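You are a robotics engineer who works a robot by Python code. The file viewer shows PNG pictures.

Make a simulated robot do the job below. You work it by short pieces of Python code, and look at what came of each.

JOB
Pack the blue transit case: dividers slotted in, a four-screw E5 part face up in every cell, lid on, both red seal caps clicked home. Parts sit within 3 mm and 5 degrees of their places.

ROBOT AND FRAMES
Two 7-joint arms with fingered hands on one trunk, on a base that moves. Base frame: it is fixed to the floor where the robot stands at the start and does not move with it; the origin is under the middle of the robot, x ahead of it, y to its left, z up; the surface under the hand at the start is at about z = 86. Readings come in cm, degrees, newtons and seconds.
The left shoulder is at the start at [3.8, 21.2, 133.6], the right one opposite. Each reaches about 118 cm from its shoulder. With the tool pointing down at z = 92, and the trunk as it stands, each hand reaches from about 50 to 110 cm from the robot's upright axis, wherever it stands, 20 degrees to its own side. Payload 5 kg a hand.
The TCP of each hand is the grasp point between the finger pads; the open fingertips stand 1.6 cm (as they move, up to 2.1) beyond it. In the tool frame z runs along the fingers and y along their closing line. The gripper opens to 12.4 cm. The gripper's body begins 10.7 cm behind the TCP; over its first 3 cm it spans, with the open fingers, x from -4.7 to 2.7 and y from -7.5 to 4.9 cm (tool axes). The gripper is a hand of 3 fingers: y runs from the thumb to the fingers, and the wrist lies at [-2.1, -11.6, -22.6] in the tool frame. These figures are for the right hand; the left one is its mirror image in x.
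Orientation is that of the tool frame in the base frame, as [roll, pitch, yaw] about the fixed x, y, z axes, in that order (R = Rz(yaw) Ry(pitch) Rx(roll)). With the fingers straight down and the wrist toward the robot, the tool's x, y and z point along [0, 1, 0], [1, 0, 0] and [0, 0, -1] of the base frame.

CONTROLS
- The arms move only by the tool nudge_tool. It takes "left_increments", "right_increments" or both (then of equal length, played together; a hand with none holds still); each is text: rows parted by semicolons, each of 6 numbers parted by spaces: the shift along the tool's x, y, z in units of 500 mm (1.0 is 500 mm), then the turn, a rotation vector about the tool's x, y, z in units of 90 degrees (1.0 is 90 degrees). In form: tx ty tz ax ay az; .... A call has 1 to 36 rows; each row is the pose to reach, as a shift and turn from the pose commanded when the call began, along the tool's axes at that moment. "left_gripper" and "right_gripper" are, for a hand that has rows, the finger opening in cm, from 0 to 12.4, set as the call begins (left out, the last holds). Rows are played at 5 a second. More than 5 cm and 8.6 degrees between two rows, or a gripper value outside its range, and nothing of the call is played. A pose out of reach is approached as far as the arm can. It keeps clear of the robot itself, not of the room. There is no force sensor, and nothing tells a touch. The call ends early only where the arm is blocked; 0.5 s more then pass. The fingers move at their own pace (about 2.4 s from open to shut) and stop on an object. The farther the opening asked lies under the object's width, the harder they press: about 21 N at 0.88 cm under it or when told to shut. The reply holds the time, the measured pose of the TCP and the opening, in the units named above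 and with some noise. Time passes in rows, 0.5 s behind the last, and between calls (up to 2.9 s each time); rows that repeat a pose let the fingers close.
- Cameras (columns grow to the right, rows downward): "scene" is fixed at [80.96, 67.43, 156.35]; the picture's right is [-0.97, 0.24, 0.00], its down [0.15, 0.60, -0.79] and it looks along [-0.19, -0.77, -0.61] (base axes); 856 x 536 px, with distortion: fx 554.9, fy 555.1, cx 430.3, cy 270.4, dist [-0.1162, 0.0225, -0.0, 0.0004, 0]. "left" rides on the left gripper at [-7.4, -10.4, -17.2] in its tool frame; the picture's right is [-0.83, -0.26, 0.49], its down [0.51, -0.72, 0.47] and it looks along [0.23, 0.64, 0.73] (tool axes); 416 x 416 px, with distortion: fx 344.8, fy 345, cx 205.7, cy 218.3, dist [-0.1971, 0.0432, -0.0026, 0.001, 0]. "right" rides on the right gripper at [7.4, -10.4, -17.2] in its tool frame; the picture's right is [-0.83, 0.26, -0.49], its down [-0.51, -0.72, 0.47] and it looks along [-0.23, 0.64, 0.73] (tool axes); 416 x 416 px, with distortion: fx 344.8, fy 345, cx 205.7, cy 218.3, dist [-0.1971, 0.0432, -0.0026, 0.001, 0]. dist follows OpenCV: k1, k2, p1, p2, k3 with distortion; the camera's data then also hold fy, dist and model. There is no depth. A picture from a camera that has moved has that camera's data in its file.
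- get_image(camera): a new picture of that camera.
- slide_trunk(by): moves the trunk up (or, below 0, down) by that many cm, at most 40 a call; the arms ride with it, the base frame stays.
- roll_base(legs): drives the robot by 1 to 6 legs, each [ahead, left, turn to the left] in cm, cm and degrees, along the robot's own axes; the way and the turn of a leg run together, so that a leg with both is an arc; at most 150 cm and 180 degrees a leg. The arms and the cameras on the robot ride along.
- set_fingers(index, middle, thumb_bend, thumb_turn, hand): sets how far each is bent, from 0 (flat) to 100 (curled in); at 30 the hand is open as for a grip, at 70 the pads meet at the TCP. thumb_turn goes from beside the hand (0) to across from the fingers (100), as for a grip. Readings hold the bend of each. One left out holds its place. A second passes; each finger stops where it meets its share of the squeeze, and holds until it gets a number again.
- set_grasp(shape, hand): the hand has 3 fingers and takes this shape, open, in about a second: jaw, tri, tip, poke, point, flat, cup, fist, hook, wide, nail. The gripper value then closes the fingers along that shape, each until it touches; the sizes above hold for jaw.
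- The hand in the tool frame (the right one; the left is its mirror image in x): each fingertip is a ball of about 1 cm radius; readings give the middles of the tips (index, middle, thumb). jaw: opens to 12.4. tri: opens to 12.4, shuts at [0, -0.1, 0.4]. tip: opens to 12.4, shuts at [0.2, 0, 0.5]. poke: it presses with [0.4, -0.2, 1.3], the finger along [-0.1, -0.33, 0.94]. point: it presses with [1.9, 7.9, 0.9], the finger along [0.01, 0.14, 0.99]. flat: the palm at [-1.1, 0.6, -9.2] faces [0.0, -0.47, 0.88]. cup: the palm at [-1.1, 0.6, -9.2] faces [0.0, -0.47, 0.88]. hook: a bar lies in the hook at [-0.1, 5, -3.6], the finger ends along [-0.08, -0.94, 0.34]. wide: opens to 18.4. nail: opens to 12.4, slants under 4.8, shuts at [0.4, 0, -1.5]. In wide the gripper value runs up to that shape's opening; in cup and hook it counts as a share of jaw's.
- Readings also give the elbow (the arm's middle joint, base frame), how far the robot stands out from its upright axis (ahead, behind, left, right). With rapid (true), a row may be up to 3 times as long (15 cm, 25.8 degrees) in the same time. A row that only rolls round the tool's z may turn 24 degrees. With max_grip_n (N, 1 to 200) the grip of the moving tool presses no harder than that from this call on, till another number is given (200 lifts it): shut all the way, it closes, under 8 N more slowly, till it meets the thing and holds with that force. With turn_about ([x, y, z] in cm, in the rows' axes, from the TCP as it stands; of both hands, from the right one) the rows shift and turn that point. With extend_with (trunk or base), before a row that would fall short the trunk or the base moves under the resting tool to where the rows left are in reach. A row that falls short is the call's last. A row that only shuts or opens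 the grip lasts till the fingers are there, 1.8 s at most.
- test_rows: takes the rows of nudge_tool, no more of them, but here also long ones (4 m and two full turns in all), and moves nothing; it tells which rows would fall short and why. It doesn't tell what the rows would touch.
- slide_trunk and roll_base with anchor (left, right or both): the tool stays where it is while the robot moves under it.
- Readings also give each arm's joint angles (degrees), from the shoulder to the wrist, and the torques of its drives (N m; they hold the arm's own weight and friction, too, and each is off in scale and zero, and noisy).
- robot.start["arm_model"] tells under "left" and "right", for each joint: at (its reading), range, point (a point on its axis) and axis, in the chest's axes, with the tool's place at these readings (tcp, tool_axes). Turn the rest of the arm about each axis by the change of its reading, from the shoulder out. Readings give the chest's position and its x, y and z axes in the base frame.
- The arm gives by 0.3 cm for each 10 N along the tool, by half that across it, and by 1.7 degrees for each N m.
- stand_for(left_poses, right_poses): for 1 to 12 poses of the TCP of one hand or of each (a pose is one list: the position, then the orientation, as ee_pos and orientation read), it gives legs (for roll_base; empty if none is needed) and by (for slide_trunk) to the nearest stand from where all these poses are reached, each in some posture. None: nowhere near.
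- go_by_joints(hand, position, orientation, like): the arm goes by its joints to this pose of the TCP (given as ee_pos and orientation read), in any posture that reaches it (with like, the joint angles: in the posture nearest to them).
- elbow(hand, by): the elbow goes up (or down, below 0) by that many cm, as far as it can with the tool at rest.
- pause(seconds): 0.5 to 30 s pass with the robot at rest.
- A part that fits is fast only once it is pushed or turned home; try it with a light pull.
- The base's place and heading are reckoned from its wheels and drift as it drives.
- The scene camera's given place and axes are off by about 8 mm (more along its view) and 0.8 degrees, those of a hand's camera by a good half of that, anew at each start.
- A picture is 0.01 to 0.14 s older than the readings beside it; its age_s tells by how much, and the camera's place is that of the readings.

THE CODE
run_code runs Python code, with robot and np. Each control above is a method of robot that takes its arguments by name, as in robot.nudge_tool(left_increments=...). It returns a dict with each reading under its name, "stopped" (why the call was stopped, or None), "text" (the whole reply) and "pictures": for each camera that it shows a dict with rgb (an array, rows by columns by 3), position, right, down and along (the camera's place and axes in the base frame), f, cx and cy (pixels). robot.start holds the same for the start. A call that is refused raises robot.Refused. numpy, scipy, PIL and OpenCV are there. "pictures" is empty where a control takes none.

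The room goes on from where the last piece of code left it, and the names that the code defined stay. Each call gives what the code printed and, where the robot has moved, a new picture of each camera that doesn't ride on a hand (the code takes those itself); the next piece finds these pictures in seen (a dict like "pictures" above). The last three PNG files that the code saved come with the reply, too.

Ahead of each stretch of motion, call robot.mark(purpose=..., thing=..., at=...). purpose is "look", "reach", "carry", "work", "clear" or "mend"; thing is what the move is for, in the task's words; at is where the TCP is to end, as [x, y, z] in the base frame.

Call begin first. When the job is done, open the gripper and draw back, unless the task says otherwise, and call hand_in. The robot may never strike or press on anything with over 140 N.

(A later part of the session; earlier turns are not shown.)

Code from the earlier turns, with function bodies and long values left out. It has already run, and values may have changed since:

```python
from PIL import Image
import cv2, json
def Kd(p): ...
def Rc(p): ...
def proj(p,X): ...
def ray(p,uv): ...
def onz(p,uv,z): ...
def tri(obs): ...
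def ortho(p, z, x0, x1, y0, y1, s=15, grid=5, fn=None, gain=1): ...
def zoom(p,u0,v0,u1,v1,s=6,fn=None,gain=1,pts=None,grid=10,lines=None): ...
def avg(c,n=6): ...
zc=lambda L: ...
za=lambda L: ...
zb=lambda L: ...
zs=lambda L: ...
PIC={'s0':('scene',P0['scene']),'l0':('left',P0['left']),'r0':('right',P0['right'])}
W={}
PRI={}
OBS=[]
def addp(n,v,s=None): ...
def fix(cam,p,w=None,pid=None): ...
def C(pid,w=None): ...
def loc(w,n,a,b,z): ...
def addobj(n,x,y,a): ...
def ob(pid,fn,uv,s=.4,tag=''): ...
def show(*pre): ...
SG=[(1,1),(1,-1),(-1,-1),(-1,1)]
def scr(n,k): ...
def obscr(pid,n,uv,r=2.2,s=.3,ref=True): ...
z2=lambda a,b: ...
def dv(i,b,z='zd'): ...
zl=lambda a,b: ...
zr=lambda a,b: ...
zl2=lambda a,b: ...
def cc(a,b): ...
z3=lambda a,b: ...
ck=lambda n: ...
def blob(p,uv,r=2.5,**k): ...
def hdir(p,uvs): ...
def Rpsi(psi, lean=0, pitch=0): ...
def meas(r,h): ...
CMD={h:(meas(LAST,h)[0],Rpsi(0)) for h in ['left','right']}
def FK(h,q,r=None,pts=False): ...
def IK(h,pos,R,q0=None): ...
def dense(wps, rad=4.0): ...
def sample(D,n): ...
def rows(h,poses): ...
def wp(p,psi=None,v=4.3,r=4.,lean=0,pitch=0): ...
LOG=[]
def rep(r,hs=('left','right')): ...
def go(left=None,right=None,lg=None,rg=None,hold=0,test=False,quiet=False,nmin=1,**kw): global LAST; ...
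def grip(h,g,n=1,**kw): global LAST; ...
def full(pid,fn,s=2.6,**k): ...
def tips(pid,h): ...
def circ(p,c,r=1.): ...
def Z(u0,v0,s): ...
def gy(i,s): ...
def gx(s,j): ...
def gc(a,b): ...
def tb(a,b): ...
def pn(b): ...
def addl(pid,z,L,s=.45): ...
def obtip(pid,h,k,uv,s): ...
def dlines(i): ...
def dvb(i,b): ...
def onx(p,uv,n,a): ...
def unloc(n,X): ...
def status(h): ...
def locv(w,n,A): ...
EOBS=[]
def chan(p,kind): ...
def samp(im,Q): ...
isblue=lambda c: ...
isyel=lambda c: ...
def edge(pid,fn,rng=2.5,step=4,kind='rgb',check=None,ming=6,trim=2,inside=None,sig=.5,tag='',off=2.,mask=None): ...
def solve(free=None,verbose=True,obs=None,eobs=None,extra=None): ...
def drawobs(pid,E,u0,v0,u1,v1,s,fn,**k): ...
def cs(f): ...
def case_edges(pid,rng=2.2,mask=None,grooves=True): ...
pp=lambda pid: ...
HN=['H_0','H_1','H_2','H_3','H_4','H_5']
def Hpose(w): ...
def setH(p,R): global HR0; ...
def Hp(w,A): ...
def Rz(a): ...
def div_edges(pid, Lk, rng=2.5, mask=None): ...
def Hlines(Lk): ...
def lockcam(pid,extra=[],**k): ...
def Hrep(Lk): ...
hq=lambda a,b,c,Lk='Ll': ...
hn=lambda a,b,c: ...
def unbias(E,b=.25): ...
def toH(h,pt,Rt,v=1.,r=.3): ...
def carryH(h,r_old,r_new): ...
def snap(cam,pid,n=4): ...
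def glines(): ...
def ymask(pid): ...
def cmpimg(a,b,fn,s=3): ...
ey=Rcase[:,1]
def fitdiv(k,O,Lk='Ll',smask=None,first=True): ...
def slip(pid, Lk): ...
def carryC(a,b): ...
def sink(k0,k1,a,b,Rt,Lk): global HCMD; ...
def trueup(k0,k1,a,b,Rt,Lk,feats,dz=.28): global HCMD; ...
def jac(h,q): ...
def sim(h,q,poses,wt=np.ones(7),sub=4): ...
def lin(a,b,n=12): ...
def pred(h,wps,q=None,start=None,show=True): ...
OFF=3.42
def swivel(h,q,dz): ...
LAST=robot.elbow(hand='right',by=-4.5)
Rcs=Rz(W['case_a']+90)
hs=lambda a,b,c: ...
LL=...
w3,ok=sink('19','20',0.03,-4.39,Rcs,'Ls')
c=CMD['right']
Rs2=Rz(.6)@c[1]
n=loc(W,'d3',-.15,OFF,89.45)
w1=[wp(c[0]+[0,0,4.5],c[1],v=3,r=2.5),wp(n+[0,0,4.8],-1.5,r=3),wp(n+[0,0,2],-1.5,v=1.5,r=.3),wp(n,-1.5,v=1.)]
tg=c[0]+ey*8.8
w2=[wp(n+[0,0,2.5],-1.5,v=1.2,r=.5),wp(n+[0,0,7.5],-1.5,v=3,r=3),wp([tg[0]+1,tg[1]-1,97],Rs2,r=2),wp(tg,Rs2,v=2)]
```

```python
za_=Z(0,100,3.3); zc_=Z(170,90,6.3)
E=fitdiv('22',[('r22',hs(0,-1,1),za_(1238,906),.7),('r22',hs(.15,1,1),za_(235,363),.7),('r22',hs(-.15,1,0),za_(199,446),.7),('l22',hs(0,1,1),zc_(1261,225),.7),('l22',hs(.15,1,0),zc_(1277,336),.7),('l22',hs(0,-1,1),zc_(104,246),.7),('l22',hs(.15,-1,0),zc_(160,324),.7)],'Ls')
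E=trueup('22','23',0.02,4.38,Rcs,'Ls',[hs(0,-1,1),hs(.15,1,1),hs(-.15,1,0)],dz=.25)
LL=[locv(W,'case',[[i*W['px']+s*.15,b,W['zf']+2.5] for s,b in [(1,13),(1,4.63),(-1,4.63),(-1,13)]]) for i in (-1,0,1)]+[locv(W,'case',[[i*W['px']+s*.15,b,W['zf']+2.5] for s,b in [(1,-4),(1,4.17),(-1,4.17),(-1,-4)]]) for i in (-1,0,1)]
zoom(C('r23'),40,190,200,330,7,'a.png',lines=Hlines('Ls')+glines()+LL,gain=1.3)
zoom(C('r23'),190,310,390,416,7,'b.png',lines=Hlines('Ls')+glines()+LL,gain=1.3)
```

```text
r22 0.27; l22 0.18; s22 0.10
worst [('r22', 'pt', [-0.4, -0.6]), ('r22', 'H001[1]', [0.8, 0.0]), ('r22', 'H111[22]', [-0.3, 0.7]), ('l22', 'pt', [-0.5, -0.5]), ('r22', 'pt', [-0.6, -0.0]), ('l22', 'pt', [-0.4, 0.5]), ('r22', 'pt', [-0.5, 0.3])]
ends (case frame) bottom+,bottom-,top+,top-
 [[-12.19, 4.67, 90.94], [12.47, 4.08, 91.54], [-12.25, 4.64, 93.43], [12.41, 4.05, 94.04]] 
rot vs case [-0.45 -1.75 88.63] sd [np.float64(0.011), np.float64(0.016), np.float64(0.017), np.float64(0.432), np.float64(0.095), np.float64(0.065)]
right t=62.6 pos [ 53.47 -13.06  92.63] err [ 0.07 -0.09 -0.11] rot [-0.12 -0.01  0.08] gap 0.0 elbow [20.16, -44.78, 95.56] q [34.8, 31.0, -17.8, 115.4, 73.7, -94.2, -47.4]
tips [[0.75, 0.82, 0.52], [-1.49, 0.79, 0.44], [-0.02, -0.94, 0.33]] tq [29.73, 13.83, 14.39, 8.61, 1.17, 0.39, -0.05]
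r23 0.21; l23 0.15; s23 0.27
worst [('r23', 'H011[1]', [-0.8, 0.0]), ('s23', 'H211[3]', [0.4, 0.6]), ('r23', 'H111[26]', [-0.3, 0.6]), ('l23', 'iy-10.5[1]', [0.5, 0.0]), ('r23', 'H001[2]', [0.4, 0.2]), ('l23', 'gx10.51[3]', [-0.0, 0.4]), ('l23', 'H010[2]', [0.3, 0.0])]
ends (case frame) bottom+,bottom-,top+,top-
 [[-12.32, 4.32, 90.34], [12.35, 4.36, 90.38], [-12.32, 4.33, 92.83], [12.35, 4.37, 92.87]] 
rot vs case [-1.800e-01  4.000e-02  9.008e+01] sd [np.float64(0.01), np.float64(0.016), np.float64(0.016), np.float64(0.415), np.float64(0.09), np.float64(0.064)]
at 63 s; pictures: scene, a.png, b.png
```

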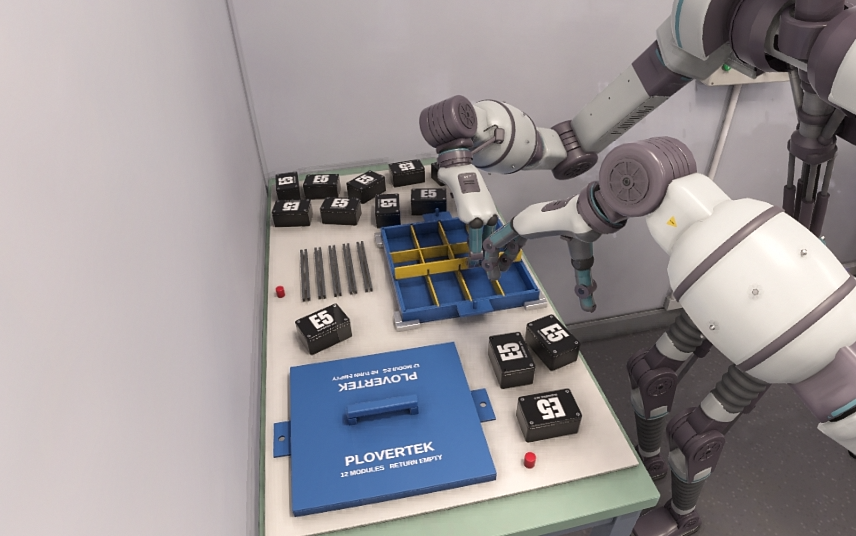

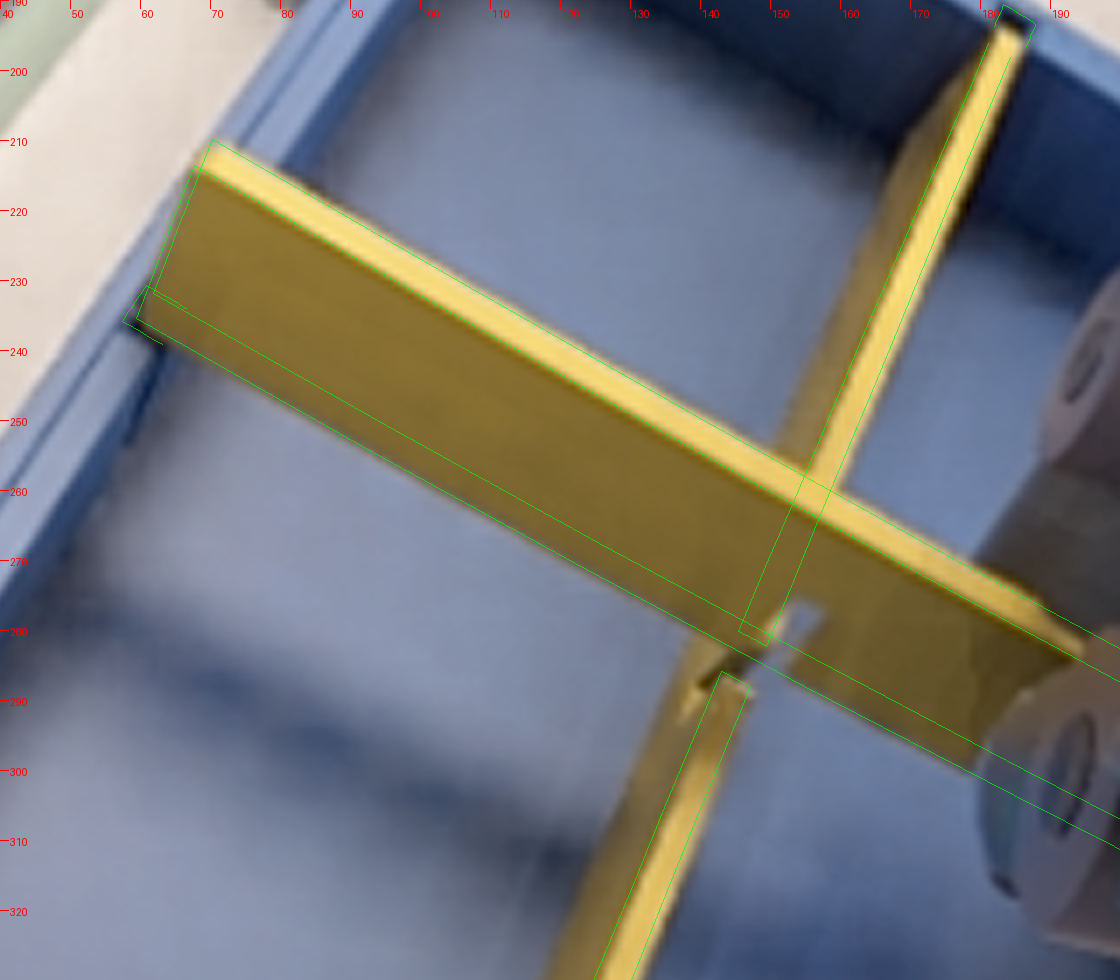

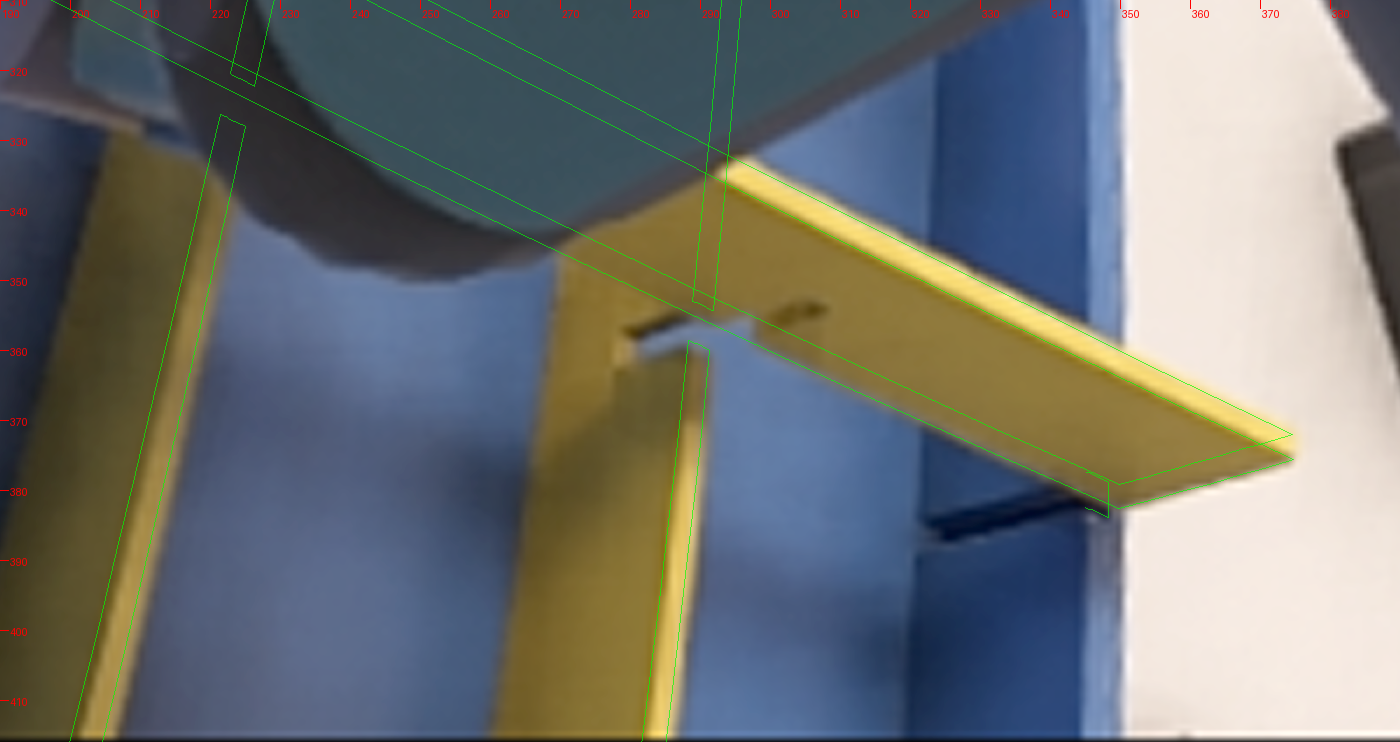

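```python
w3,ok=sink('23','24',0.02,4.38,Rcs,'Ls')
if ok:
    go(right=[w3[:2]+(.55,.3)]); status('right'); snap('left','l24'); snap('right','r25'); full('r25','a.png',3,gain=1.3); zoom(C('l24'),170,25,410,250,5,'b.png',gain=1.2)
```

```text
right t=63.7 pos [ 53.37 -13.05  91.85] err [-0.04 -0.12  0.01] rot [-0.26 -0.2  -0.14] gap 0.0 elbow [20.11, -44.75, 95.07] q [34.2, 31.0, -18.0, 115.0, 73.3, -93.5, -48.1]
tips [[0.75, 0.82, 0.52], [-1.49, 0.79, 0.44], [-0.02, -0.94, 0.33]] tq [32.53, 11.85, 13.59, 9.02, 0.99, 0.48, -0.16]
slip {'H100a': -0.1, 'H111a': -0.2, 'H111b': -0.4}
right t=64.8 pos [ 53.31 -13.02  89.91] err [-0.1  -0.09  0.2 ] rot [-0.26 -0.2  -0.14] gap 0.04 elbow [18.83, -44.74, 94.94] q [33.0, 31.0, -18.6, 113.7, 72.3, -91.9, -50.1]
tips [[0.86, 0.83, 0.38], [-1.49, 0.79, 0.44], [-0.02, -0.94, 0.33]] tq [29.13, 13.88, 13.95, 8.91, 0.97, 0.34, 0.02]
at 65 s; pictures: scene, a.png, b.png
```

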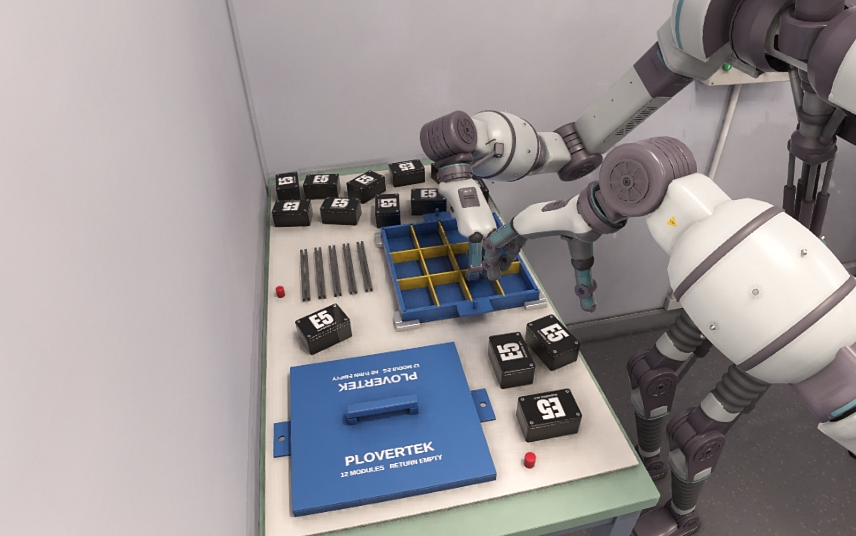

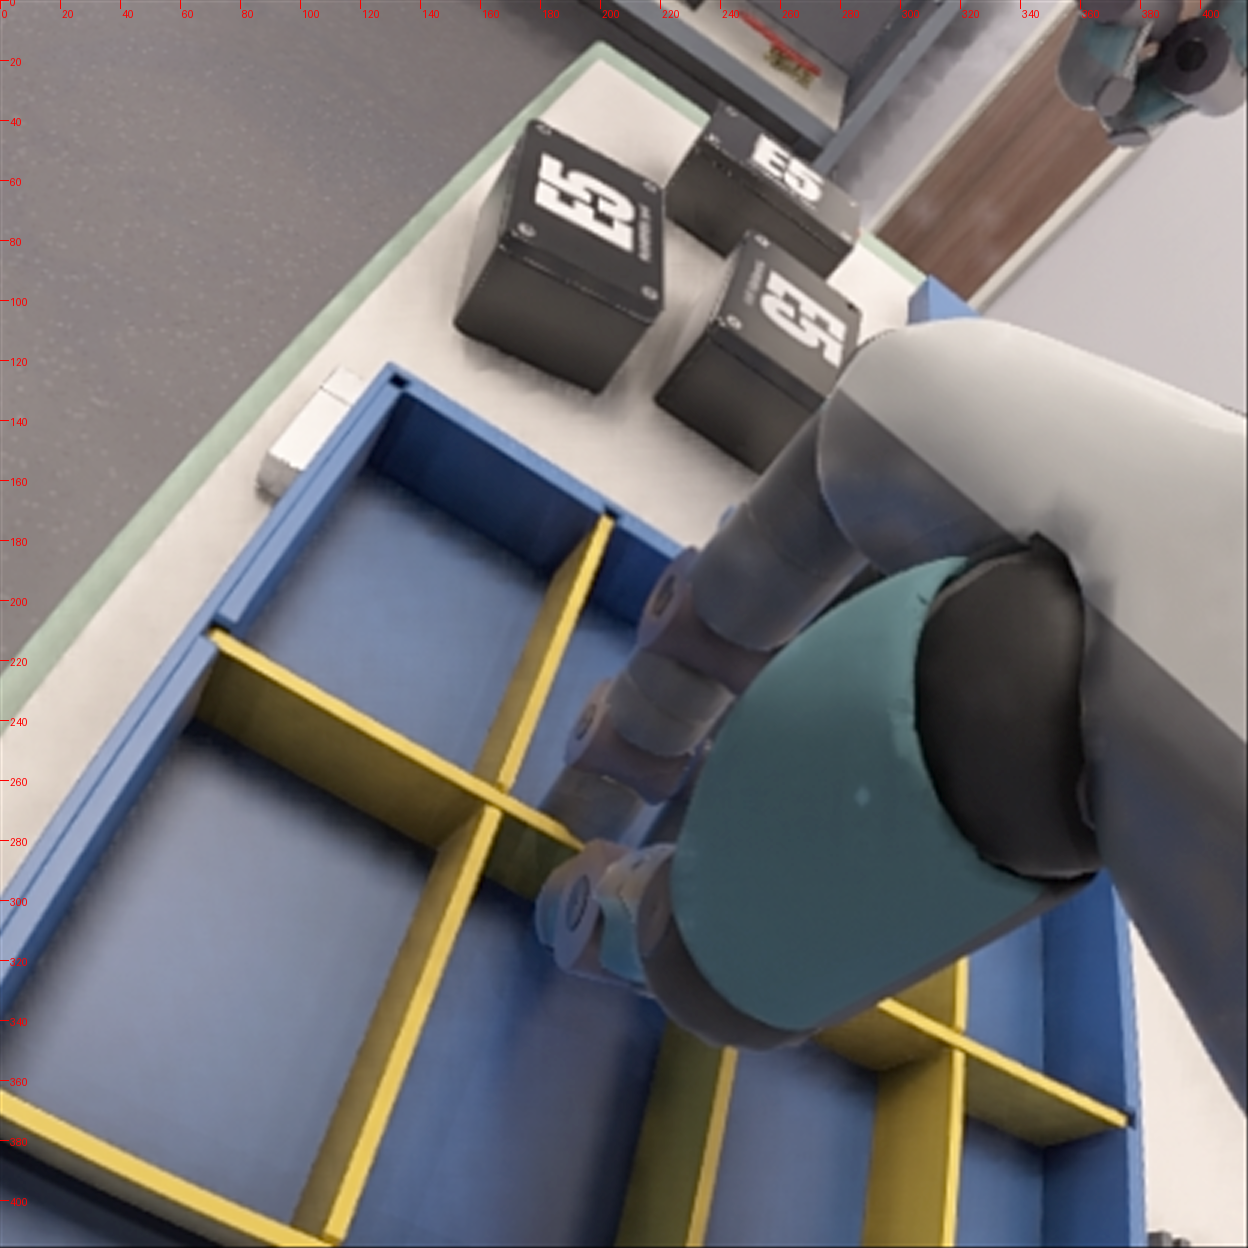

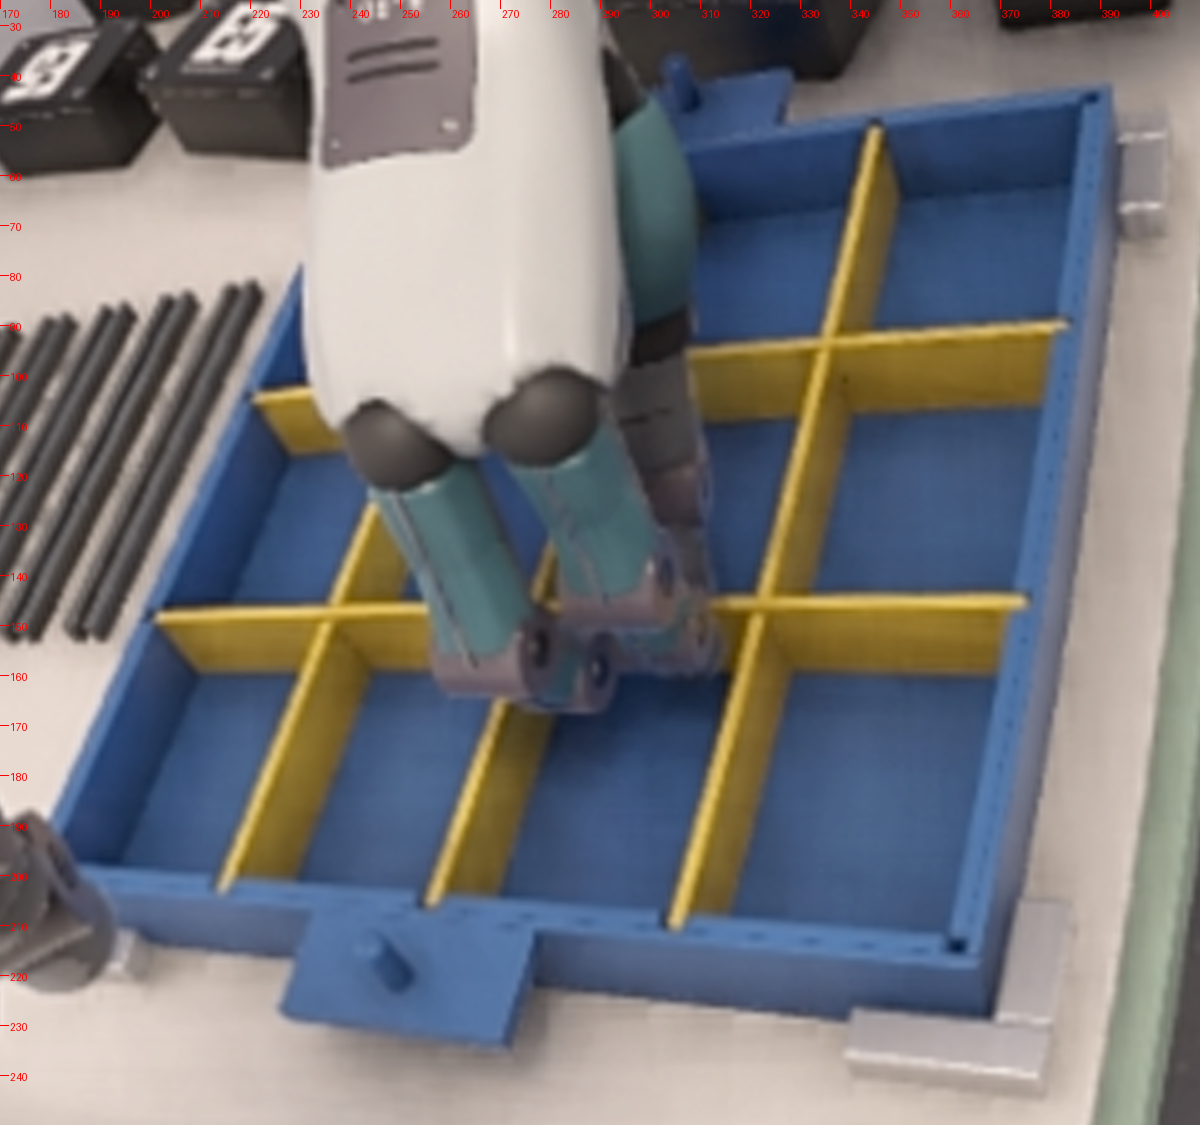

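```python
zq=Z(0,0,3)
for n,q in [('K',(543,129)),('K',(650,186)),('K',(526,229)),('K',(650,292)),('L',(732,110)),('L',(713,139)),('L',(846,236))]: obscr('r25',n,zq(*q),r=2.4,s=.45)
for pid in ['r9','r13','r17','r22','r25','l24']: EOBS+=lockcam(pid)
OBS[:]=[o for o in OBS if o[4] not in ('m(630, 680)','m(700, 881)','m(333, 636)','m(936, 840)','m(642, 430)')]
used={o[0] for o in OBS}|{e[0] for e in EOBS}
names=[n for n in W if not n.startswith('H_') or n in('H_x','H_y','H_a')]
names=[n for n in names if not (n[0] in 'lr' and n[1].isdigit() and n.split('_')[0] not in used) and n not in ('zf','dh')]
solve(names); show('scene','left','right'); show('z','sa','sb','p','h','case','cap','t'); show(*[n+'_'+k for n in 'ABCDEFGHIJKL' for k in 'xya'])
z=Z(130,160,5); print('K top edges',unloc('K',onz(C('l1'),[z(940,616),z(1082,830),z(930,1057),z(783,830)],W['zs'])))
z=Z(0,120,5); print('E top edges',unloc('E',onz(C('r0'),[z(635,854),z(724,1040),z(590,1190),z(499,1000)],W['zs'])))
print('X1',onz(C('r0'),[z(32,735),z(304,893),z(209,1058)],W['zs']))
z=Z(130,160,5); print('X2',onz(C('l1'),[z(485,649),z(663,696),z(541,1036)],W['zs']))
ortho(C('r0'),W['zs'],38,98,-66,-28,s=22,fn='a.png')
```

```text
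s0 0.26; l0 0.25; r0 0.22; l1 0.38; r1 0.54; s1 0.31; r2 0.31; s2 0.36; r4 0.21; r25 0.16; r9 0.11; r13 0.15; r17 0.12; r22 0.10; l24 0.12
worst [('r1', 'tip2', [3.7, -2.7]), ('l1', 'tip1', [-0.1, 2.2]), ('r1', 'tip0', [1.6, 0.5]), ('l1', 'tip0', [1.5, 0.5]), ('l1', 'tip2', [-1.2, -0.7]), ('l1', 'm(836, 513)', [1.3, 0.1]), ('s0', 'm(1015, 729)', [-1.2, 0.2])]
scene_t0=0.58±0.18, scene_r0=-0.59±0.06, scene_t1=-0.25±0.11, scene_r1=-0.93±0.09, scene_t2=0.49±0.17, scene_r2=0.65±0.06, left_t0=0.35±0.08, left_r0=0.04±0.11, left_t1=-0.47±0.08, left_r1=0.13±0.11, left_t2=-1.14±0.09, left_r2=0.14±0.10, right_t0=0.36±0.05, right_r0=-0.28±0.08, right_t1=0.04±0.05, right_r1=0.46±0.08, right_t2=0.39±0.06, right_r2=0.50±0.08
zs=90.95±0.06, sa=3.48±0.01, sb=2.14±0.01, zt=87.06±0.08, zd=89.52±0.06, py=8.82±0.02, px=6.10±0.02, case_x=56.67±0.03, case_y=-17.44±0.03, case_a=-1.40±0.08, hx=12.74±0.02, hy=13.73±0.02, zc=90.15±0.06, cap1_x=91.03±0.11, cap1_y=-18.21±0.07, cap1_a=-0.00±30.00, zk=88.68±0.10, tw=0.49±0.01, pin=15.36±0.04, zp=91.83±0.07, tab=16.52±0.03, tabw=3.01±0.03, zf=87.40±1.00, th=0.19±0.04
A_x=56.30±0.04, A_y=-40.88±0.05, A_a=-13.18±0.21, B_x=66.15±0.05, B_y=-39.59±0.05, B_a=80.70±0.30, C_x=76.54±0.06, C_y=-42.27±0.06, C_a=-20.53±0.28, D_x=87.42±0.08, D_y=-44.43±0.08, D_a=-12.06±0.44, E_x=47.81±0.06, E_y=-53.82±0.07, E_a=13.84±0.27, F_x=58.51±0.06, F_y=-55.72±0.07, F_a=3.39±0.29, G_x=69.38±0.07, G_y=-51.61±0.07, G_a=36.18±0.38, H_x=79.87±0.08, H_y=-54.79±0.08, H_a=-13.28±0.43, I_x=88.13±0.09, I_y=-56.68±0.09, I_a=-89.56±0.48, J_x=83.62±0.06, J_y=-4.76±0.06, J_a=20.91±0.21, K_x=46.63±0.06, K_y=8.14±0.05, K_a=-77.51±0.19, L_x=53.01±0.08, L_y=22.01±0.07, L_a=-3.02±0.34
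K top edges [[ 4.040e+00 -1.500e-01  9.095e+01]
 [-4.000e-02 -2.780e+00  9.095e+01]
 [-4.020e+00 -2.600e-01  9.095e+01]
 [-3.000e-02  2.690e+00  9.095e+01]]
E top edges [[ 4.140e+00  9.000e-02  9.095e+01]
 [ 6.000e-02 -2.800e+00  9.095e+01]
 [-4.040e+00 -8.000e-02  9.095e+01]
 [-1.800e-01  2.710e+00  9.095e+01]]
X1 [[ 47.29791994 -39.24131242  90.94732276]
 [ 47.1262282  -46.20892956  90.94732276]
 [ 42.85365265 -46.08103515  90.94732276]]
X2 [[56.67476401  6.56854219 90.94732276]
 [52.40735206  6.73244728 90.94732276]
 [52.72363789 13.71784267 90.94732276]]
at 65 s; pictures: a.png
```

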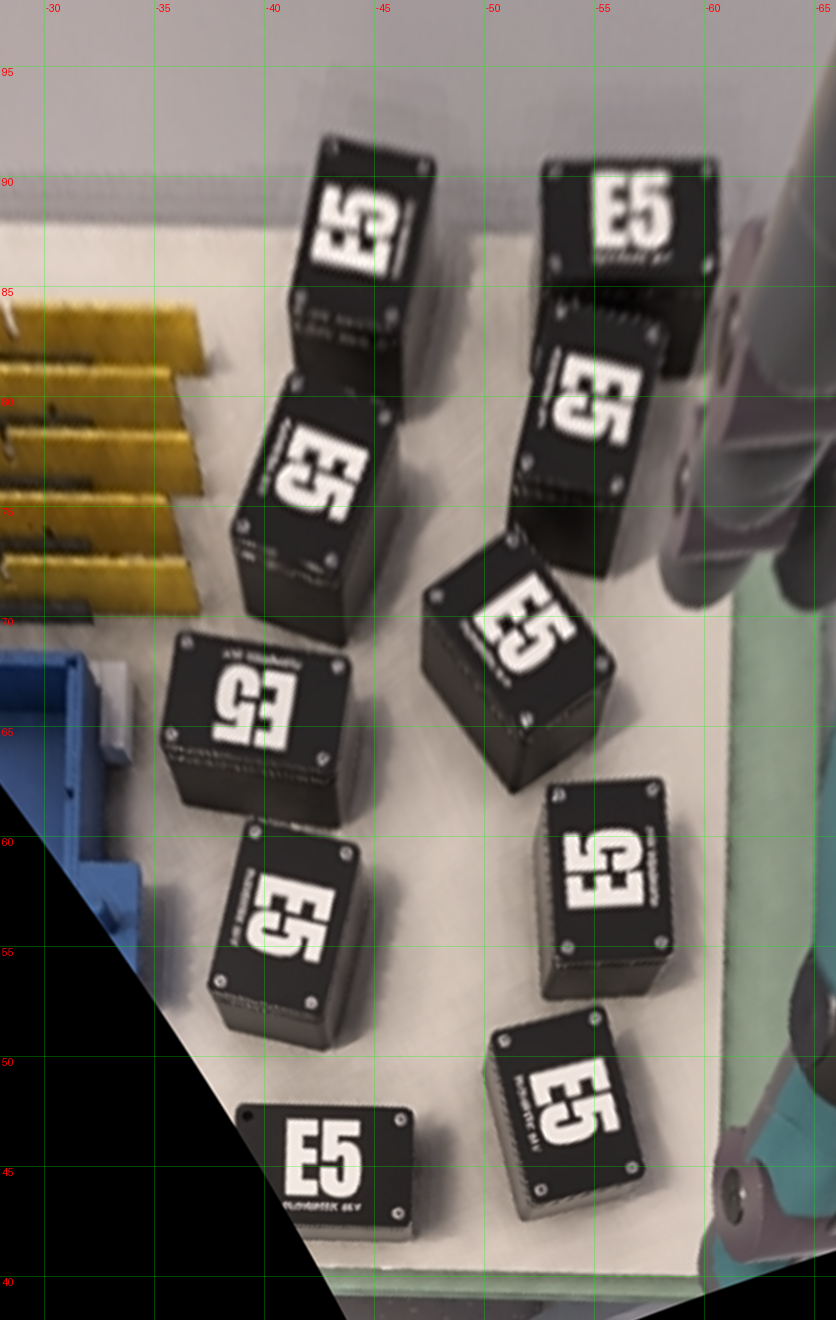

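```python
addobj('X1',45.07,-42.66,88.5); addobj('X2',54.7,10.14,87.4)
CA=[-9.15,-3.05,3.05,9.15]
def cell(i,j,z=0): return loc(W,'case',CA[i],j*8.8,z)
def plan(n,dpick,i,j,dplace,lean=0):
    return dict(n=n,psi=W[n+'_a']+dpick,cell=(i,j),psi2=W['case_a']+dplace,lean=lean)
def simseq(h,seq,q=None,start=None):
    cur=start or CMD[h]
    for s in seq:
        p=np.array([W[s['n']+'_x'],W[s['n']+'_y'],90.8]); R1=Rpsi(s['psi'],s['lean']); R2=Rpsi(s['psi2'],s['lean']); c=cell(*s['cell'],91.2)
        up=lambda a:[a[0],a[1],97.5]
        print(s['n'],'pick ',end=''); w=[wp(up(cur[0]),cur[1]),wp(up(p),R1),wp(p,R1)]; q=pred(h,w,q,cur); cur=w[-1]
        print('  put  ',end=''); w=[wp(up(p),R1),wp(up(c),R2),wp(c,R2)]; q=pred(h,w,q,cur); cur=w[-1]
    return q,cur
SEQ=[plan('B',0,0,1,90),plan('A',0,0,-1,90),plan('F',-90,0,0,0,10),plan('E',0,2,1,90),plan('I',0,2,-1,-90,15),plan('D',90,2,0,0,-10),plan('C',0,1,1,90),plan('G',0,1,-1,90),plan('H',-90,1,0,0,0)]
simseq('right',SEQ)
SEQL=[plan('K',0,3,-1,-90),plan('L',0,3,1,-90),plan('J',-90,3,0,0)]
_=simseq('left',SEQL)
```

```text
B pick right 13 rows; q end [ 43.  41.  -9.  86.  79. -96. -69.] margins [100.  54. 129.  28.  83.  15. 103.] elbow end [ 23. -52. 103.] y -53..-45 zmin 95; wrist end [ 66. -51. 113.] xmax 66 ymin -51 err 0.0
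  put  right 14 rows; q end [ 31.  30. -23. 124.  66. -93. -40.] margins [ 97.  53. 124.  19.  83.  15. 104.] elbow end [ 18. -44.  94.] y -53..-44 zmin 94; wrist end [ 50. -20. 114.] xmax 66 ymin -51 err 0.0
A pick right 18 rows; q end [ 14.  30.  10. 124.  22. -87.  20.] margins [ 80.  53. 124.  12.  96.  18. 133.] elbow end [  6. -46.  92.] y -49..-44 zmin 92; wrist end [ 45. -40. 113.] xmax 50 ymin -40 err 0.0
  put  right 18 rows; q end [ 21.  42.  -5. 120.  79. -94. -55.] margins [ 81.  53. 135.  15.  82.  18. 117.] elbow end [ 11. -53.  98.] y -54..-46 zmin 93; wrist end [ 49. -38. 114.] xmax 49 ymin -42 err 0.0
F pick right 28 rows; q end [  26.   17.   17.  112.  -18. -103.   64.] margins [ 76.  40. 126.  14.  81.   6. 108.] elbow end [ 15. -37.  90.] y -54..-37 zmin 90; wrist end [ 52. -45. 113.] xmax 52 ymin -45 err 0.0
  put  right 16 rows; q end [  9.  19.  -6. 140.  15. -91.  25.] margins [ 75.  41. 130.   0. 146.   5. 108.] elbow end [  2. -36.  88.] y -38..-36 zmin 88; wrist end [ 36. -23. 113.] xmax 52 ymin -45 err 0.0
E pick right 14 rows; q end [  1.  35.  33. 117.  56. -82. -20.] margins [ 67.  42. 113.   0. 106.  15. 146.] elbow end [ -3. -50.  96.] y -52..-36 zmin 88; wrist end [ 37. -59. 113.] xmax 37 ymin -59 err 0.0
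  put  right 16 rows; q end [ 43.  26. -25. 106.  67. -94. -47.] margins [ 68.  49. 113.  21.  94.  18. 125.] elbow end [ 27. -41.  96.] y -53..-41 zmin 96; wrist end [ 62. -20. 114.] xmax 62 ymin -59 err 0.0
I pick right 28 rows; q end [ 60.  15.   8.  61. -27. -83.  77.] margins [102.  38. 122.  34.  95.  19.  95.] elbow end [ 38. -34. 103.] y -44..-34 zmin 94; wrist end [ 80. -45. 112.] xmax 80 ymin -45 err 0.0
  put  right 15 rows; q end [  26.   -5.   -6.  119.  -46. -111.   78.] margins [ 92.  18. 139.  23. 117.   0.  94.] elbow end [ 15. -17.  87.] y -34..-17 zmin 87; wrist end [ 52. -15. 112.] xmax 80 ymin -45 err 0.9
D pick right 27 rows; q end [ 72.  30. -19.  41.  70. -86. -93.] margins [ 93.  18. 128.  21.  94.   0.  79.] elbow end [ 40. -44. 113.] y -49..-17 zmin 88; wrist end [ 83. -55. 113.] xmax 83 ymin -55 err 0.1
  put  right 15 rows; q end [ 30.  23. -24. 125.   2. -99.  27.] margins [ 96.  46. 123.  17.  94.  12.  80.] elbow end [ 18. -39.  91.] y -49..-38 zmin 91; wrist end [ 48. -15. 114.] xmax 83 ymin -55 err 0.0
C pick right 12 rows; q end [ 40.  27.  -3.  96.  14. -83.  24.] margins [ 97.  46. 123.  17. 149.  10. 146.] elbow end [ 24. -43.  96.] y -43..-38 zmin 92; wrist end [ 65. -40. 113.] xmax 65 ymin -40 err 0.0
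  put  right 19 rows; q end [ 37.  28. -24. 115.  67. -94. -44.] margins [102.  50. 123.  26.  95.  18. 128.] elbow end [ 22. -42.  95.] y -46..-42 zmin 95; wrist end [ 56. -20. 114.] xmax 65 ymin -40 err 0.0
G pick right 16 rows; q end [ 36.  42.   4.  86.  64. -81. -40.] margins [102.  51. 123.  26.  93.  17. 129.] elbow end [ 19. -53. 102.] y -54..-42 zmin 95; wrist end [ 61. -60. 113.] xmax 61 ymin -60 err 0.0
  put  right 12 rows; q end [ 29.  39.  -9. 112.  78. -96. -57.] margins [ 95.  62. 138.  31.  83.  16. 115.] elbow end [ 16. -51.  98.] y -55..-51 zmin 98; wrist end [ 55. -38. 114.] xmax 61 ymin -60 err 0.0
H pick right 27 rows; q end [ 119.   38. -146.   68.   89.  -74. -172.] margins [50. 61.  1. 31. 67.  0.  0.] elbow end [ 43. -49. 139.] y -55..-49 zmin 98; wrist end [ 78. -43. 114.] xmax 81 ymin -43 err 4.7
  put  right 18 rows; q end [ 152.    4. -147.  144.   -0.  -43. -172.] margins [ 0. 18.  0.  0. 74. 39.  0.] elbow end [ 39. -22. 166.] y -52..-15 zmin 140; wrist end [ 34.  -4. 126.] xmax 78 ymin -43 err 42.6
K pick left 9 rows; q end [ 50.  53. -54. 128.  68. -63. -17.] margins [113.  76.  93.   9.  93.  41. 155.] elbow end [ 23.  57. 109.] y 57..58 zmin 109; wrist end [ 46.  20. 113.] xmax 46 ymin 20 err 0.0
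  put  left 15 rows; q end [ 72.   5. -64.  77.  70. -69. -32.] margins [ 96.  28.  83.  14.  92.  41. 140.] elbow end [ 44.  22. 108.] y 22..58 zmin 107; wrist end [ 68. -15. 114.] xmax 68 ymin -15 err 0.0
L pick left 17 rows; q end [ 38.  59. -44. 134.  26. -76.  58.] margins [ 96.  28.  83.   8.  93.  33. 114.] elbow end [ 16.  61. 110.] y 22..61 zmin 106; wrist end [ 42.  25. 113.] xmax 68 ymin -15 err 0.0
  put  left 16 rows; q end [ 68.  23. -60.  90.  77. -71. -38.] margins [100.  46.  87.   8.  86.  34. 115.] elbow end [ 41.  37. 107.] y 37..61 zmin 107; wrist end [ 68.   3. 114.] xmax 68 ymin 3 err 0.0
J pick left 10 rows; q end [ 75.  16. -57.  65.  73. -64. -35.] margins [ 93.  39.  87.  52.  85.  41. 134.] elbow end [ 45.  32. 111.] y 32..37 zmin 108; wrist end [ 81.   7. 113.] xmax 81 ymin 3 err 0.0
  put  left 14 rows; q end [ 64.   9. -66.  99.  14. -94.  66.] margins [ 93.  31.  81.  43.  91.  18. 106.] elbow end [ 40.  25. 103.] y 25..34 zmin 103; wrist end [ 54. -15. 114.] xmax 81 ymin -15 err 0.0
at 65 s; pictures: none, as the robot has not moved
```

```python
SEQ=[plan('B',0,1,1,90),plan('C',90,3,1,0),plan('A',0,1,-1,90),plan('D',90,3,-1,0,-10),plan('G',-90,1,0,0),plan('I',0,2,-1,-90,17),plan('F',-90,3,0,0,8),plan('H',0,2,1,90),plan('E',0,2,0,90)]
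simseq('right',SEQ)
SEQL=[plan('K',0,0,-1,-90),plan('L',0,0,1,-90),plan('J',-90,0,0,0)]
_=simseq('left',SEQL)
def rectd(n,X):
    u=np.abs(unloc(n,np.c_[X,np.zeros(len(X))])[:,:2])-[4.05,2.72]; return np.linalg.norm(np.clip(u,0,None),axis=1)+np.minimum(u.max(1),0)
gone=set()
for h,S in (('right',SEQ),('left',SEQL)):
  for s in S:
    n=s['n']; gone.add(n); isL=abs((s['psi']-W[n+'_a']+45)%180-45)<1; hw=(4.05 if isL else 2.72)+.6+.95; s['w']=8.1 if isL else 5.44
    R=Rpsi(s['psi']); m=1 if h=='right' else -1
    T=np.array([[.85*m,hw+.35,0],[-1.6*m,hw+.6,0],[0,-hw-.35,0]])@R.T+[W[n+'_x'],W[n+'_y'],0]
    d=sorted((round(float(rectd(o,T[:,:2]).min()-1),1),o) for o in list('ABCDEFGHIJKL')+['X1','X2'] if o not in gone)
    print(n,s['w'],d[:2],'tips',T[:,:2].round(1).tolist())
```

```text
B pick right 13 rows; q end [ 43.  41.  -9.  86.  79. -96. -69.] margins [100.  54. 129.  28.  83.  15. 103.] elbow end [ 23. -52. 103.] y -53..-45 zmin 95; wrist end [ 66. -51. 113.] xmax 66 ymin -51 err 0.0
  put  right 13 rows; q end [ 37.  28. -24. 115.  67. -93. -43.] margins [103.  51. 123.  27.  83.  15. 104.] elbow end [ 22. -42.  95.] y -53..-42 zmin 95; wrist end [ 56. -20. 114.] xmax 66 ymin -51 err 0.0
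C pick right 15 rows; q end [ 55.  36. -13.  68.  72. -91. -68.] margins [104.  51. 123.  27.  89.  17. 104.] elbow end [ 31. -49. 106.] y -50..-42 zmin 95; wrist end [ 74. -54. 113.] xmax 74 ymin -54 err 0.0
  put  right 14 rows; q end [ 37.  16. -27. 115.   6. -94.  32.] margins [103.  39. 120.  26.  91.  17. 104.] elbow end [ 23. -33.  91.] y -50..-33 zmin 91; wrist end [ 54. -11. 114.] xmax 74 ymin -54 err 0.0
A pick right 13 rows; q end [ 13.  33.   8. 124.  23. -86.  23.] margins [ 79.  39. 121.  16. 139.  14. 140.] elbow end [  6. -48.  94.] y -49..-33 zmin 92; wrist end [ 45. -40. 113.] xmax 54 ymin -40 err 0.0
  put  right 18 rows; q end [ 30.  42. -11. 112.  80. -93. -57.] margins [ 80.  56. 136.  16.  82.  20. 115.] elbow end [ 16. -53. 100.] y -54..-48 zmin 94; wrist end [ 55. -38. 114.] xmax 55 ymin -42 err 0.0
D pick right 14 rows; q end [ 72.  31. -20.  41.  70. -85. -93.] margins [ 97.  54. 127.  31.  81.  18.  79.] elbow end [ 40. -45. 113.] y -53..-45 zmin 100; wrist end [ 83. -55. 113.] xmax 83 ymin -55 err 0.0
  put  right 15 rows; q end [ 33.  29. -18. 117.  11. -91.  22.] margins [ 97.  52. 127.  25.  93.  20.  80.] elbow end [ 19. -43.  94.] y -50..-43 zmin 94; wrist end [ 54. -24. 114.] xmax 83 ymin -55 err 0.0
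G pick right 12 rows; q end [ 35.  28.   2. 100.  -1. -95.  48.] margins [100.  51. 130.  25. 151.  13. 124.] elbow end [ 21. -44.  95.] y -45..-43 zmin 94; wrist end [ 61. -44. 113.] xmax 61 ymin -44 err 0.0
  put  right 14 rows; q end [ 21.  25. -18. 133.  10. -95.  31.] margins [ 87.  48. 129.   8. 151.  11. 125.] elbow end [ 11. -40.  90.] y -45..-40 zmin 90; wrist end [ 42. -19. 114.] xmax 61 ymin -44 err 0.0
I pick right 18 rows; q end [ 58.  18.   3.  63. -21. -83.  81.] margins [ 88.  41. 129.   9. 143.  12.  91.] elbow end [ 37. -36. 102.] y -40..-36 zmin 90; wrist end [ 79. -45. 112.] xmax 79 ymin -45 err 0.0
  put  right 15 rows; q end [  25.   -2.   -8.  120.  -44. -112.   82.] margins [ 91.  21. 139.  22. 120.   0.  90.] elbow end [ 15. -19.  87.] y -36..-19 zmin 87; wrist end [ 51. -15. 112.] xmax 79 ymin -45 err 1.3
F pick right 12 rows; q end [  29.   12.   21.  111.  -24. -103.   57.] margins [ 92.  21. 126.  20. 119.   0.  91.] elbow end [ 17. -32.  89.] y -33..-19 zmin 87; wrist end [ 53. -44. 113.] xmax 53 ymin -44 err 0.7
  put  right 16 rows; q end [ 29.  10.  -5. 117.  12. -91.  15.] margins [ 95.  33. 126.  20. 140.   6. 116.] elbow end [ 18. -29.  89.] y -34..-29 zmin 89; wrist end [ 54. -23. 113.] xmax 54 ymin -44 err 0.0
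H pick right 15 rows; q end [ 46.  27.   9.  80.  20. -77.  -0.] margins [ 96.  33. 138.  25. 144.  17. 156.] elbow end [ 28. -43.  98.] y -44..-29 zmin 89; wrist end [ 68. -54. 113.] xmax 68 ymin -54 err 0.0
  put  right 18 rows; q end [  40.   19.  -17.  106.   61. -101.  -51.] margins [106.  41. 130.  35. 101.  10. 121.] elbow end [ 25. -35.  93.] y -44..-35 zmin 93; wrist end [ 62. -20. 114.] xmax 68 ymin -54 err 0.0
E pick right 16 rows; q end [  8.  26.  37. 117.  50. -91. -27.] margins [ 74.  41. 110.  21. 101.  10. 122.] elbow end [  1. -44.  92.] y -47..-35 zmin 92; wrist end [ 37. -59. 113.] xmax 62 ymin -59 err 0.0
  put  right 15 rows; q end [  38.   24.  -11.  105.   67. -103.  -56.] margins [ 75.  47. 110.  23.  95.   9. 116.] elbow end [ 23. -40.  94.] y -47..-40 zmin 92; wrist end [ 62. -29. 114.] xmax 62 ymin -59 err 0.0
K pick left 9 rows; q end [ 50.  53. -54. 128.  68. -63. -17.] margins [113.  76.  93.   9.  93.  41. 155.] elbow end [ 23.  57. 109.] y 57..58 zmin 109; wrist end [ 46.  20. 113.] xmax 46 ymin 20 err 0.0
  put  left 13 rows; q end [ 63.  11. -70. 106.  58. -72. -11.] margins [104.  34.  77.  13.  93.  39. 156.] elbow end [ 40.  27. 102.] y 27..58 zmin 102; wrist end [ 50. -14. 114.] xmax 50 ymin -14 err 0.0
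L pick left 17 rows; q end [ 36.  58. -41. 134.  26. -77.  56.] margins [102.  34.  78.   6. 105.  32. 116.] elbow end [ 16.  60. 109.] y 27..61 zmin 103; wrist end [ 42.  25. 113.] xmax 50 ymin -14 err 0.0
  put  left 16 rows; q end [ 59.  31. -63. 118.  66. -71. -20.] margins [103.  54.  84.   7.  96.  33. 116.] elbow end [ 34.  43. 104.] y 43..61 zmin 104; wrist end [ 50.   3. 114.] xmax 50 ymin 3 err 0.0
J pick left 14 rows; q end [ 74.  16. -55.  65.  72. -65. -35.] margins [ 94.  39.  85.  24.  91.  40. 137.] elbow end [ 45.  31. 111.] y 31..43 zmin 104; wrist end [ 81.   7. 113.] xmax 81 ymin 3 err 0.0
  put  left 14 rows; q end [  54.   10.  -73.  120.    4. -110.   73.] margins [94. 32. 74. 22. 92.  2. 99.] elbow end [34. 26. 97.] y 25..36 zmin 97; wrist end [ 36. -15. 114.] xmax 81 ymin -15 err 0.0
B 8.1 [(3.7, 'G'), (4.6, 'A')] tips [[66.3, -33.6], [68.7, -33.7], [65.2, -45.5]]
C 5.44 [(2.4, 'G'), (3.9, 'H')] tips [[77.4, -37.7], [79.7, -38.3], [74.9, -46.6]]
A 8.1 [(1.6, 'X1'), (6.9, 'G')] tips [[62.3, -41.4], [62.0, -43.8], [50.5, -39.5]]
D 5.44 [(2.7, 'I'), (3.6, 'H')] tips [[87.6, -39.7], [90.0, -40.0], [86.5, -48.9]]
G 5.44 [(1.8, 'H'), (5.5, 'F')] tips [[72.8, -54.8], [71.0, -56.5], [66.6, -47.9]]
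I 8.1 [(3.3, 'H'), (23.3, 'F')] tips [[89.0, -62.6], [86.6, -62.9], [88.1, -50.7]]
F 5.44 [(5.7, 'E'), (10.4, 'X1')] tips [[59.6, -60.3], [57.2, -60.7], [58.2, -51.1]]
H 8.1 [(20.8, 'E'), (26.2, 'X1')] tips [[85.9, -55.3], [85.5, -57.8], [74.1, -53.4]]
E 8.1 [(6.4, 'X1'), (49.9, 'J')] tips [[53.4, -51.6], [54.2, -53.9], [42.0, -55.2]]
K 8.1 [(3.4, 'X2'), (5.6, 'L')] tips [[47.1, 2.1], [49.5, 2.4], [45.3, 13.9]]
L 8.1 [(5.9, 'X2'), (30.6, 'J')] tips [[58.9, 20.9], [59.3, 23.3], [47.1, 22.3]]
J 5.44 [(24.6, 'X2'), (45.9, 'X1')] tips [[84.5, -9.4], [86.9, -8.7], [82.0, -0.4]]
at 65 s; pictures: none, as the robot has not moved
```

```python
_go0=go
def go(left=None,right=None,lg=None,rg=None,hold=0,pre=0,test=False,quiet=False,nmin=1,**kw):
    global LAST
    D={h:dense([CMD[h]+(1,)]+L) for h,L in (('left',left),('right',right)) if L}
    n=max(nmin,max(int(np.ceil(d[1][-1])) for d in D.values()))
    PS={h:[CMD[h]]*pre+sample(d,n) for h,d in D.items()}
    for h in PS: PS[h]+= [PS[h][-1]]*hold
    n+=hold+pre
    a={h+'_increments':rows(h,PS[h]) for h in PS}
    assert n<=36,n
    t=robot.test_rows(**a)['text']
    if test or not t.startswith('every row is in reach'): print(n,'rows',t[:700])
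    if test: return
    assert t.startswith('every row is in reach')
    if lg is not None: a['left_gripper']=lg
    if rg is not None: a['right_gripper']=rg
    r=robot.nudge_tool(**a,**kw); LAST=r; LOG.append(r)
    for h in PS: CMD[h]=PS[h][-1]
    if not quiet or r['stopped']: rep(r,list(PS))
    if r['stopped']: raise RuntimeError(r['text'])
    return r
def goh(h,w,g=None,**k): return go(**{h:w,h[0]+'g':g},**k)
PH=3.89
def plines(p=None,R=None):
    if p is None: p,R=Hpose(W)
    t=np.array([[4.05,2.72,0],[4.05,-2.72,0],[-4.05,-2.72,0],[-4.05,2.72,0],[4.05,2.72,0]])
    return [p+t@R.T,p+(t-[0,0,PH])@R.T]
def screw(pid,X,search=4):
    p=C(pid); uv=proj(p,X); H,Wd=p['rgb'].shape[:2]
    if not(6<uv[0]<Wd-7 and 6<uv[1]<H-7): return None
    r=np.clip(.3*p['f']/np.linalg.norm(X-p['position']),1.7,5.5); g=p['rgb'].astype(np.float32).mean(2)
    a=cv2.GaussianBlur(np.minimum(g,170),(0,0),r*.6); k=int(r*2.6)|1
    th=a-cv2.morphologyEx(a,cv2.MORPH_OPEN,cv2.getStructuringElement(cv2.MORPH_ELLIPSE,(k+2,k+2)))
    V,U=np.mgrid[:H,:Wd]; m=np.hypot(U-uv[0],V-uv[1])<=search; i=np.argmax(np.where(m,th,-1)); c=np.array([U.flat[i],V.flat[i]],float)
    b=blob(p,c,r*1.1); an=np.linspace(0,2*np.pi,16,endpoint=False); ring=samp(p['rgb'].astype(float),b+1.45*r*np.c_[np.cos(an),np.sin(an)])
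    cen=samp(p['rgb'].astype(float),b+.5*r*np.c_[np.cos(an),np.sin(an)]).mean(0)
    if cen.mean()-np.median(ring.mean(1))<22 or np.percentile(ring.mean(1),70)>105 or np.ptp(cen)>35 or np.linalg.norm(b-uv)>search+1: return None
    return b
def part_obs(pid,search=4,edges=True):
    O=[];E=[]; p=C(pid); hp,R=Hpose(W); c=(p['position']-hp)@R
    for k,(a,b) in enumerate(SG):
        f=lambda w,a=a,b=b:Hp(w,[a*w['sa'],b*w['sb'],0]); uv=screw(pid,f(W),search)
        if uv is not None: O.append((pid,f,uv,.45,f'sc{k}'))
    if edges:
        dark=lambda i,o:(i.mean(-1)<95)&(np.ptp(i,axis=-1)<32)&((isblue(o)&(o[...,2]>95))|(isyel(o)&(o[...,0]>95))|(o.mean(-1)>150))
        hw=[4.05,2.72]
        for ax in (0,1):
            for s in (1,-1):
                z=-PH if c[ax]*s>hw[ax] else 0
                if abs(c[ax]*s-hw[ax])<1.5: continue
                A=np.zeros((2,3)); A[:,ax]=s*(hw[ax]-.03); A[:,1-ax]=[-(hw[1-ax]-.7),hw[1-ax]-.7]; A[:,2]=z+(.03 if z else -.03); ins=np.zeros(3); ins[ax]=-s; ins[2]=1 if z else -1
                e=edge(pid,lambda w,A=A:Hp(w,A),search*.7,kind='rgb',check=dark,inside=R@ins,tag=f'e{ax}{s}{z:.0f}',sig=.6,off=2.2,ming=10)
                if e and len(e[2])>=3: E.append(e)
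    return O,E
def fitpart(pids,lock=(),search=5,show_=True):
    CE=[]
    for pid in lock: CE+=lockcam(pid,grooves=False)
    for it in range(2):
        O=[];E=[]
        for pid in pids:
            o,e=part_obs(pid,(search if it==0 else 3)*(1 if PIC[pid][0]!='scene' else .5)); O+=o;E+=e
        solve(HN+sum([pp(k) for k in lock],[]),obs=O,eobs=E+CE,verbose=False)
    rr=solve(HN,obs=O,eobs=E,verbose=False)
    print([(a,b,k.round(1).tolist()) for a,b,k in rr]); return O,E
def setP(p,R,sp=.3,sr=2.5,sz=None):
    setH(p,R)
    for i in range(3): PRI[HN[i]]=(float(p[i]),sz if (i==2 and sz) else sp); PRI[HN[3+i]]=(0,sr)
def pview(pid,fn,s=None,mg=28,extra=[],O=[]):
    q=proj(C(pid),np.concatenate(plines())); u0,v0=q.min(0)-mg; u1,v1=q.max(0)+mg; s=s or 900/max(u1-u0,v1-v0)
    return zoom(C(pid),int(u0),int(v0),int(u1),int(v1),s,fn,lines=plines()+extra,pts=Hp(W,[[a*W['sa'],b*W['sb'],0] for a,b in SG]),gain=1.4,grid=20)
def sheet(ims,fn):
    ims=[im.resize((int(im.size[0]*640/im.size[1]),640)) for im in ims]; o=Image.new('RGB',(sum(i.size[0] for i in ims),640)); x=0
    for im in ims: o.paste(im,(x,0)); x+=im.size[0]
    o.save(fn)
NP=[100]
def newid(): NP[0]+=1; return str(NP[0])
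ZG=90.8
def gz(s): return ZG-.85*np.sin(np.radians(max(0,s['lean'])))-1.6*np.sin(np.radians(max(0,-s['lean'])))
def reach_wps(h,s,up=96.5):
    c=CMD[h]; p=np.array([W[s['n']+'_x'],W[s['n']+'_y'],0]); R=Rpsi(s['psi'],s['lean']); Zz=np.array([0,0,1.])
    return [wp([c[0][0],c[0][1],up],c[1],v=3,r=2.5),wp(p+Zz*up,R,r=2),wp(p+Zz*94.3,R,v=2)]
def look_part(h,s):
    n=s['n']; k=h[0]+newid(); snap(h,k)
    setP([W[n+'_x'],W[n+'_y'],W['zs']],Rz(W[n+'_a']),.2,1.,.05); PRI['H_3']=PRI['H_4']=(0,.1)
    O,E=fitpart([k],search=5); p,R=Hpose(W); print(n,'seen at',p.round(2),'shift',(p[:2]-[W[n+'_x'],W[n+'_y']]).round(2),'turn',round(W['H_5'],2))
    return k
s=SEQ[0]
robot.mark(purpose='reach',thing='E5 part',at=[W['B_x'],W['B_y'],ZG])
goh('right',reach_wps('right',s),9.3,pre=2); status('right'); print(LAST['stands out'])
k=look_part('right',s); pview(k,'a.png',extra=[circ(C(k),t,.9) for t in tips(k,'right')])
snap('left','l30'); zoom(C('l30'),170,25,410,250,5,'b.png',gain=1.2)
```

```text
right t=70.1 pos [ 66.03 -39.51  94.33] err [-0.12  0.08  0.03] rot [ 0.1  -0.02 -0.1 ] gap 9.17 elbow [24.12, -52.54, 103.46] q [44.4, 41.5, -8.3, 87.4, 79.9, -98.4, -66.4]
tips [[0.76, 5.59, 0.52], [-1.54, 5.59, 0.45], [-0.03, -5.72, 0.3]] tq [37.35, 25.68, 17.52, 8.86, 0.97, 0.1, 0.01]
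[71.8, 26.0, 66.8, 63.6]
[('r101', 'sc0', [0.3, -0.3]), ('r101', 'sc1', [0.2, -0.1]), ('r101', 'sc3', [0.1, -0.1]), ('r101', 'e010[5]', [-0.8, 0.9]), ('r101', 'e1-10[7]', [-0.1, 0.1])]
B seen at [ 66.18 -39.62  90.97] shift [ 0.03 -0.03] turn -0.15
at 70 s; pictures: scene, a.png, b.png
```

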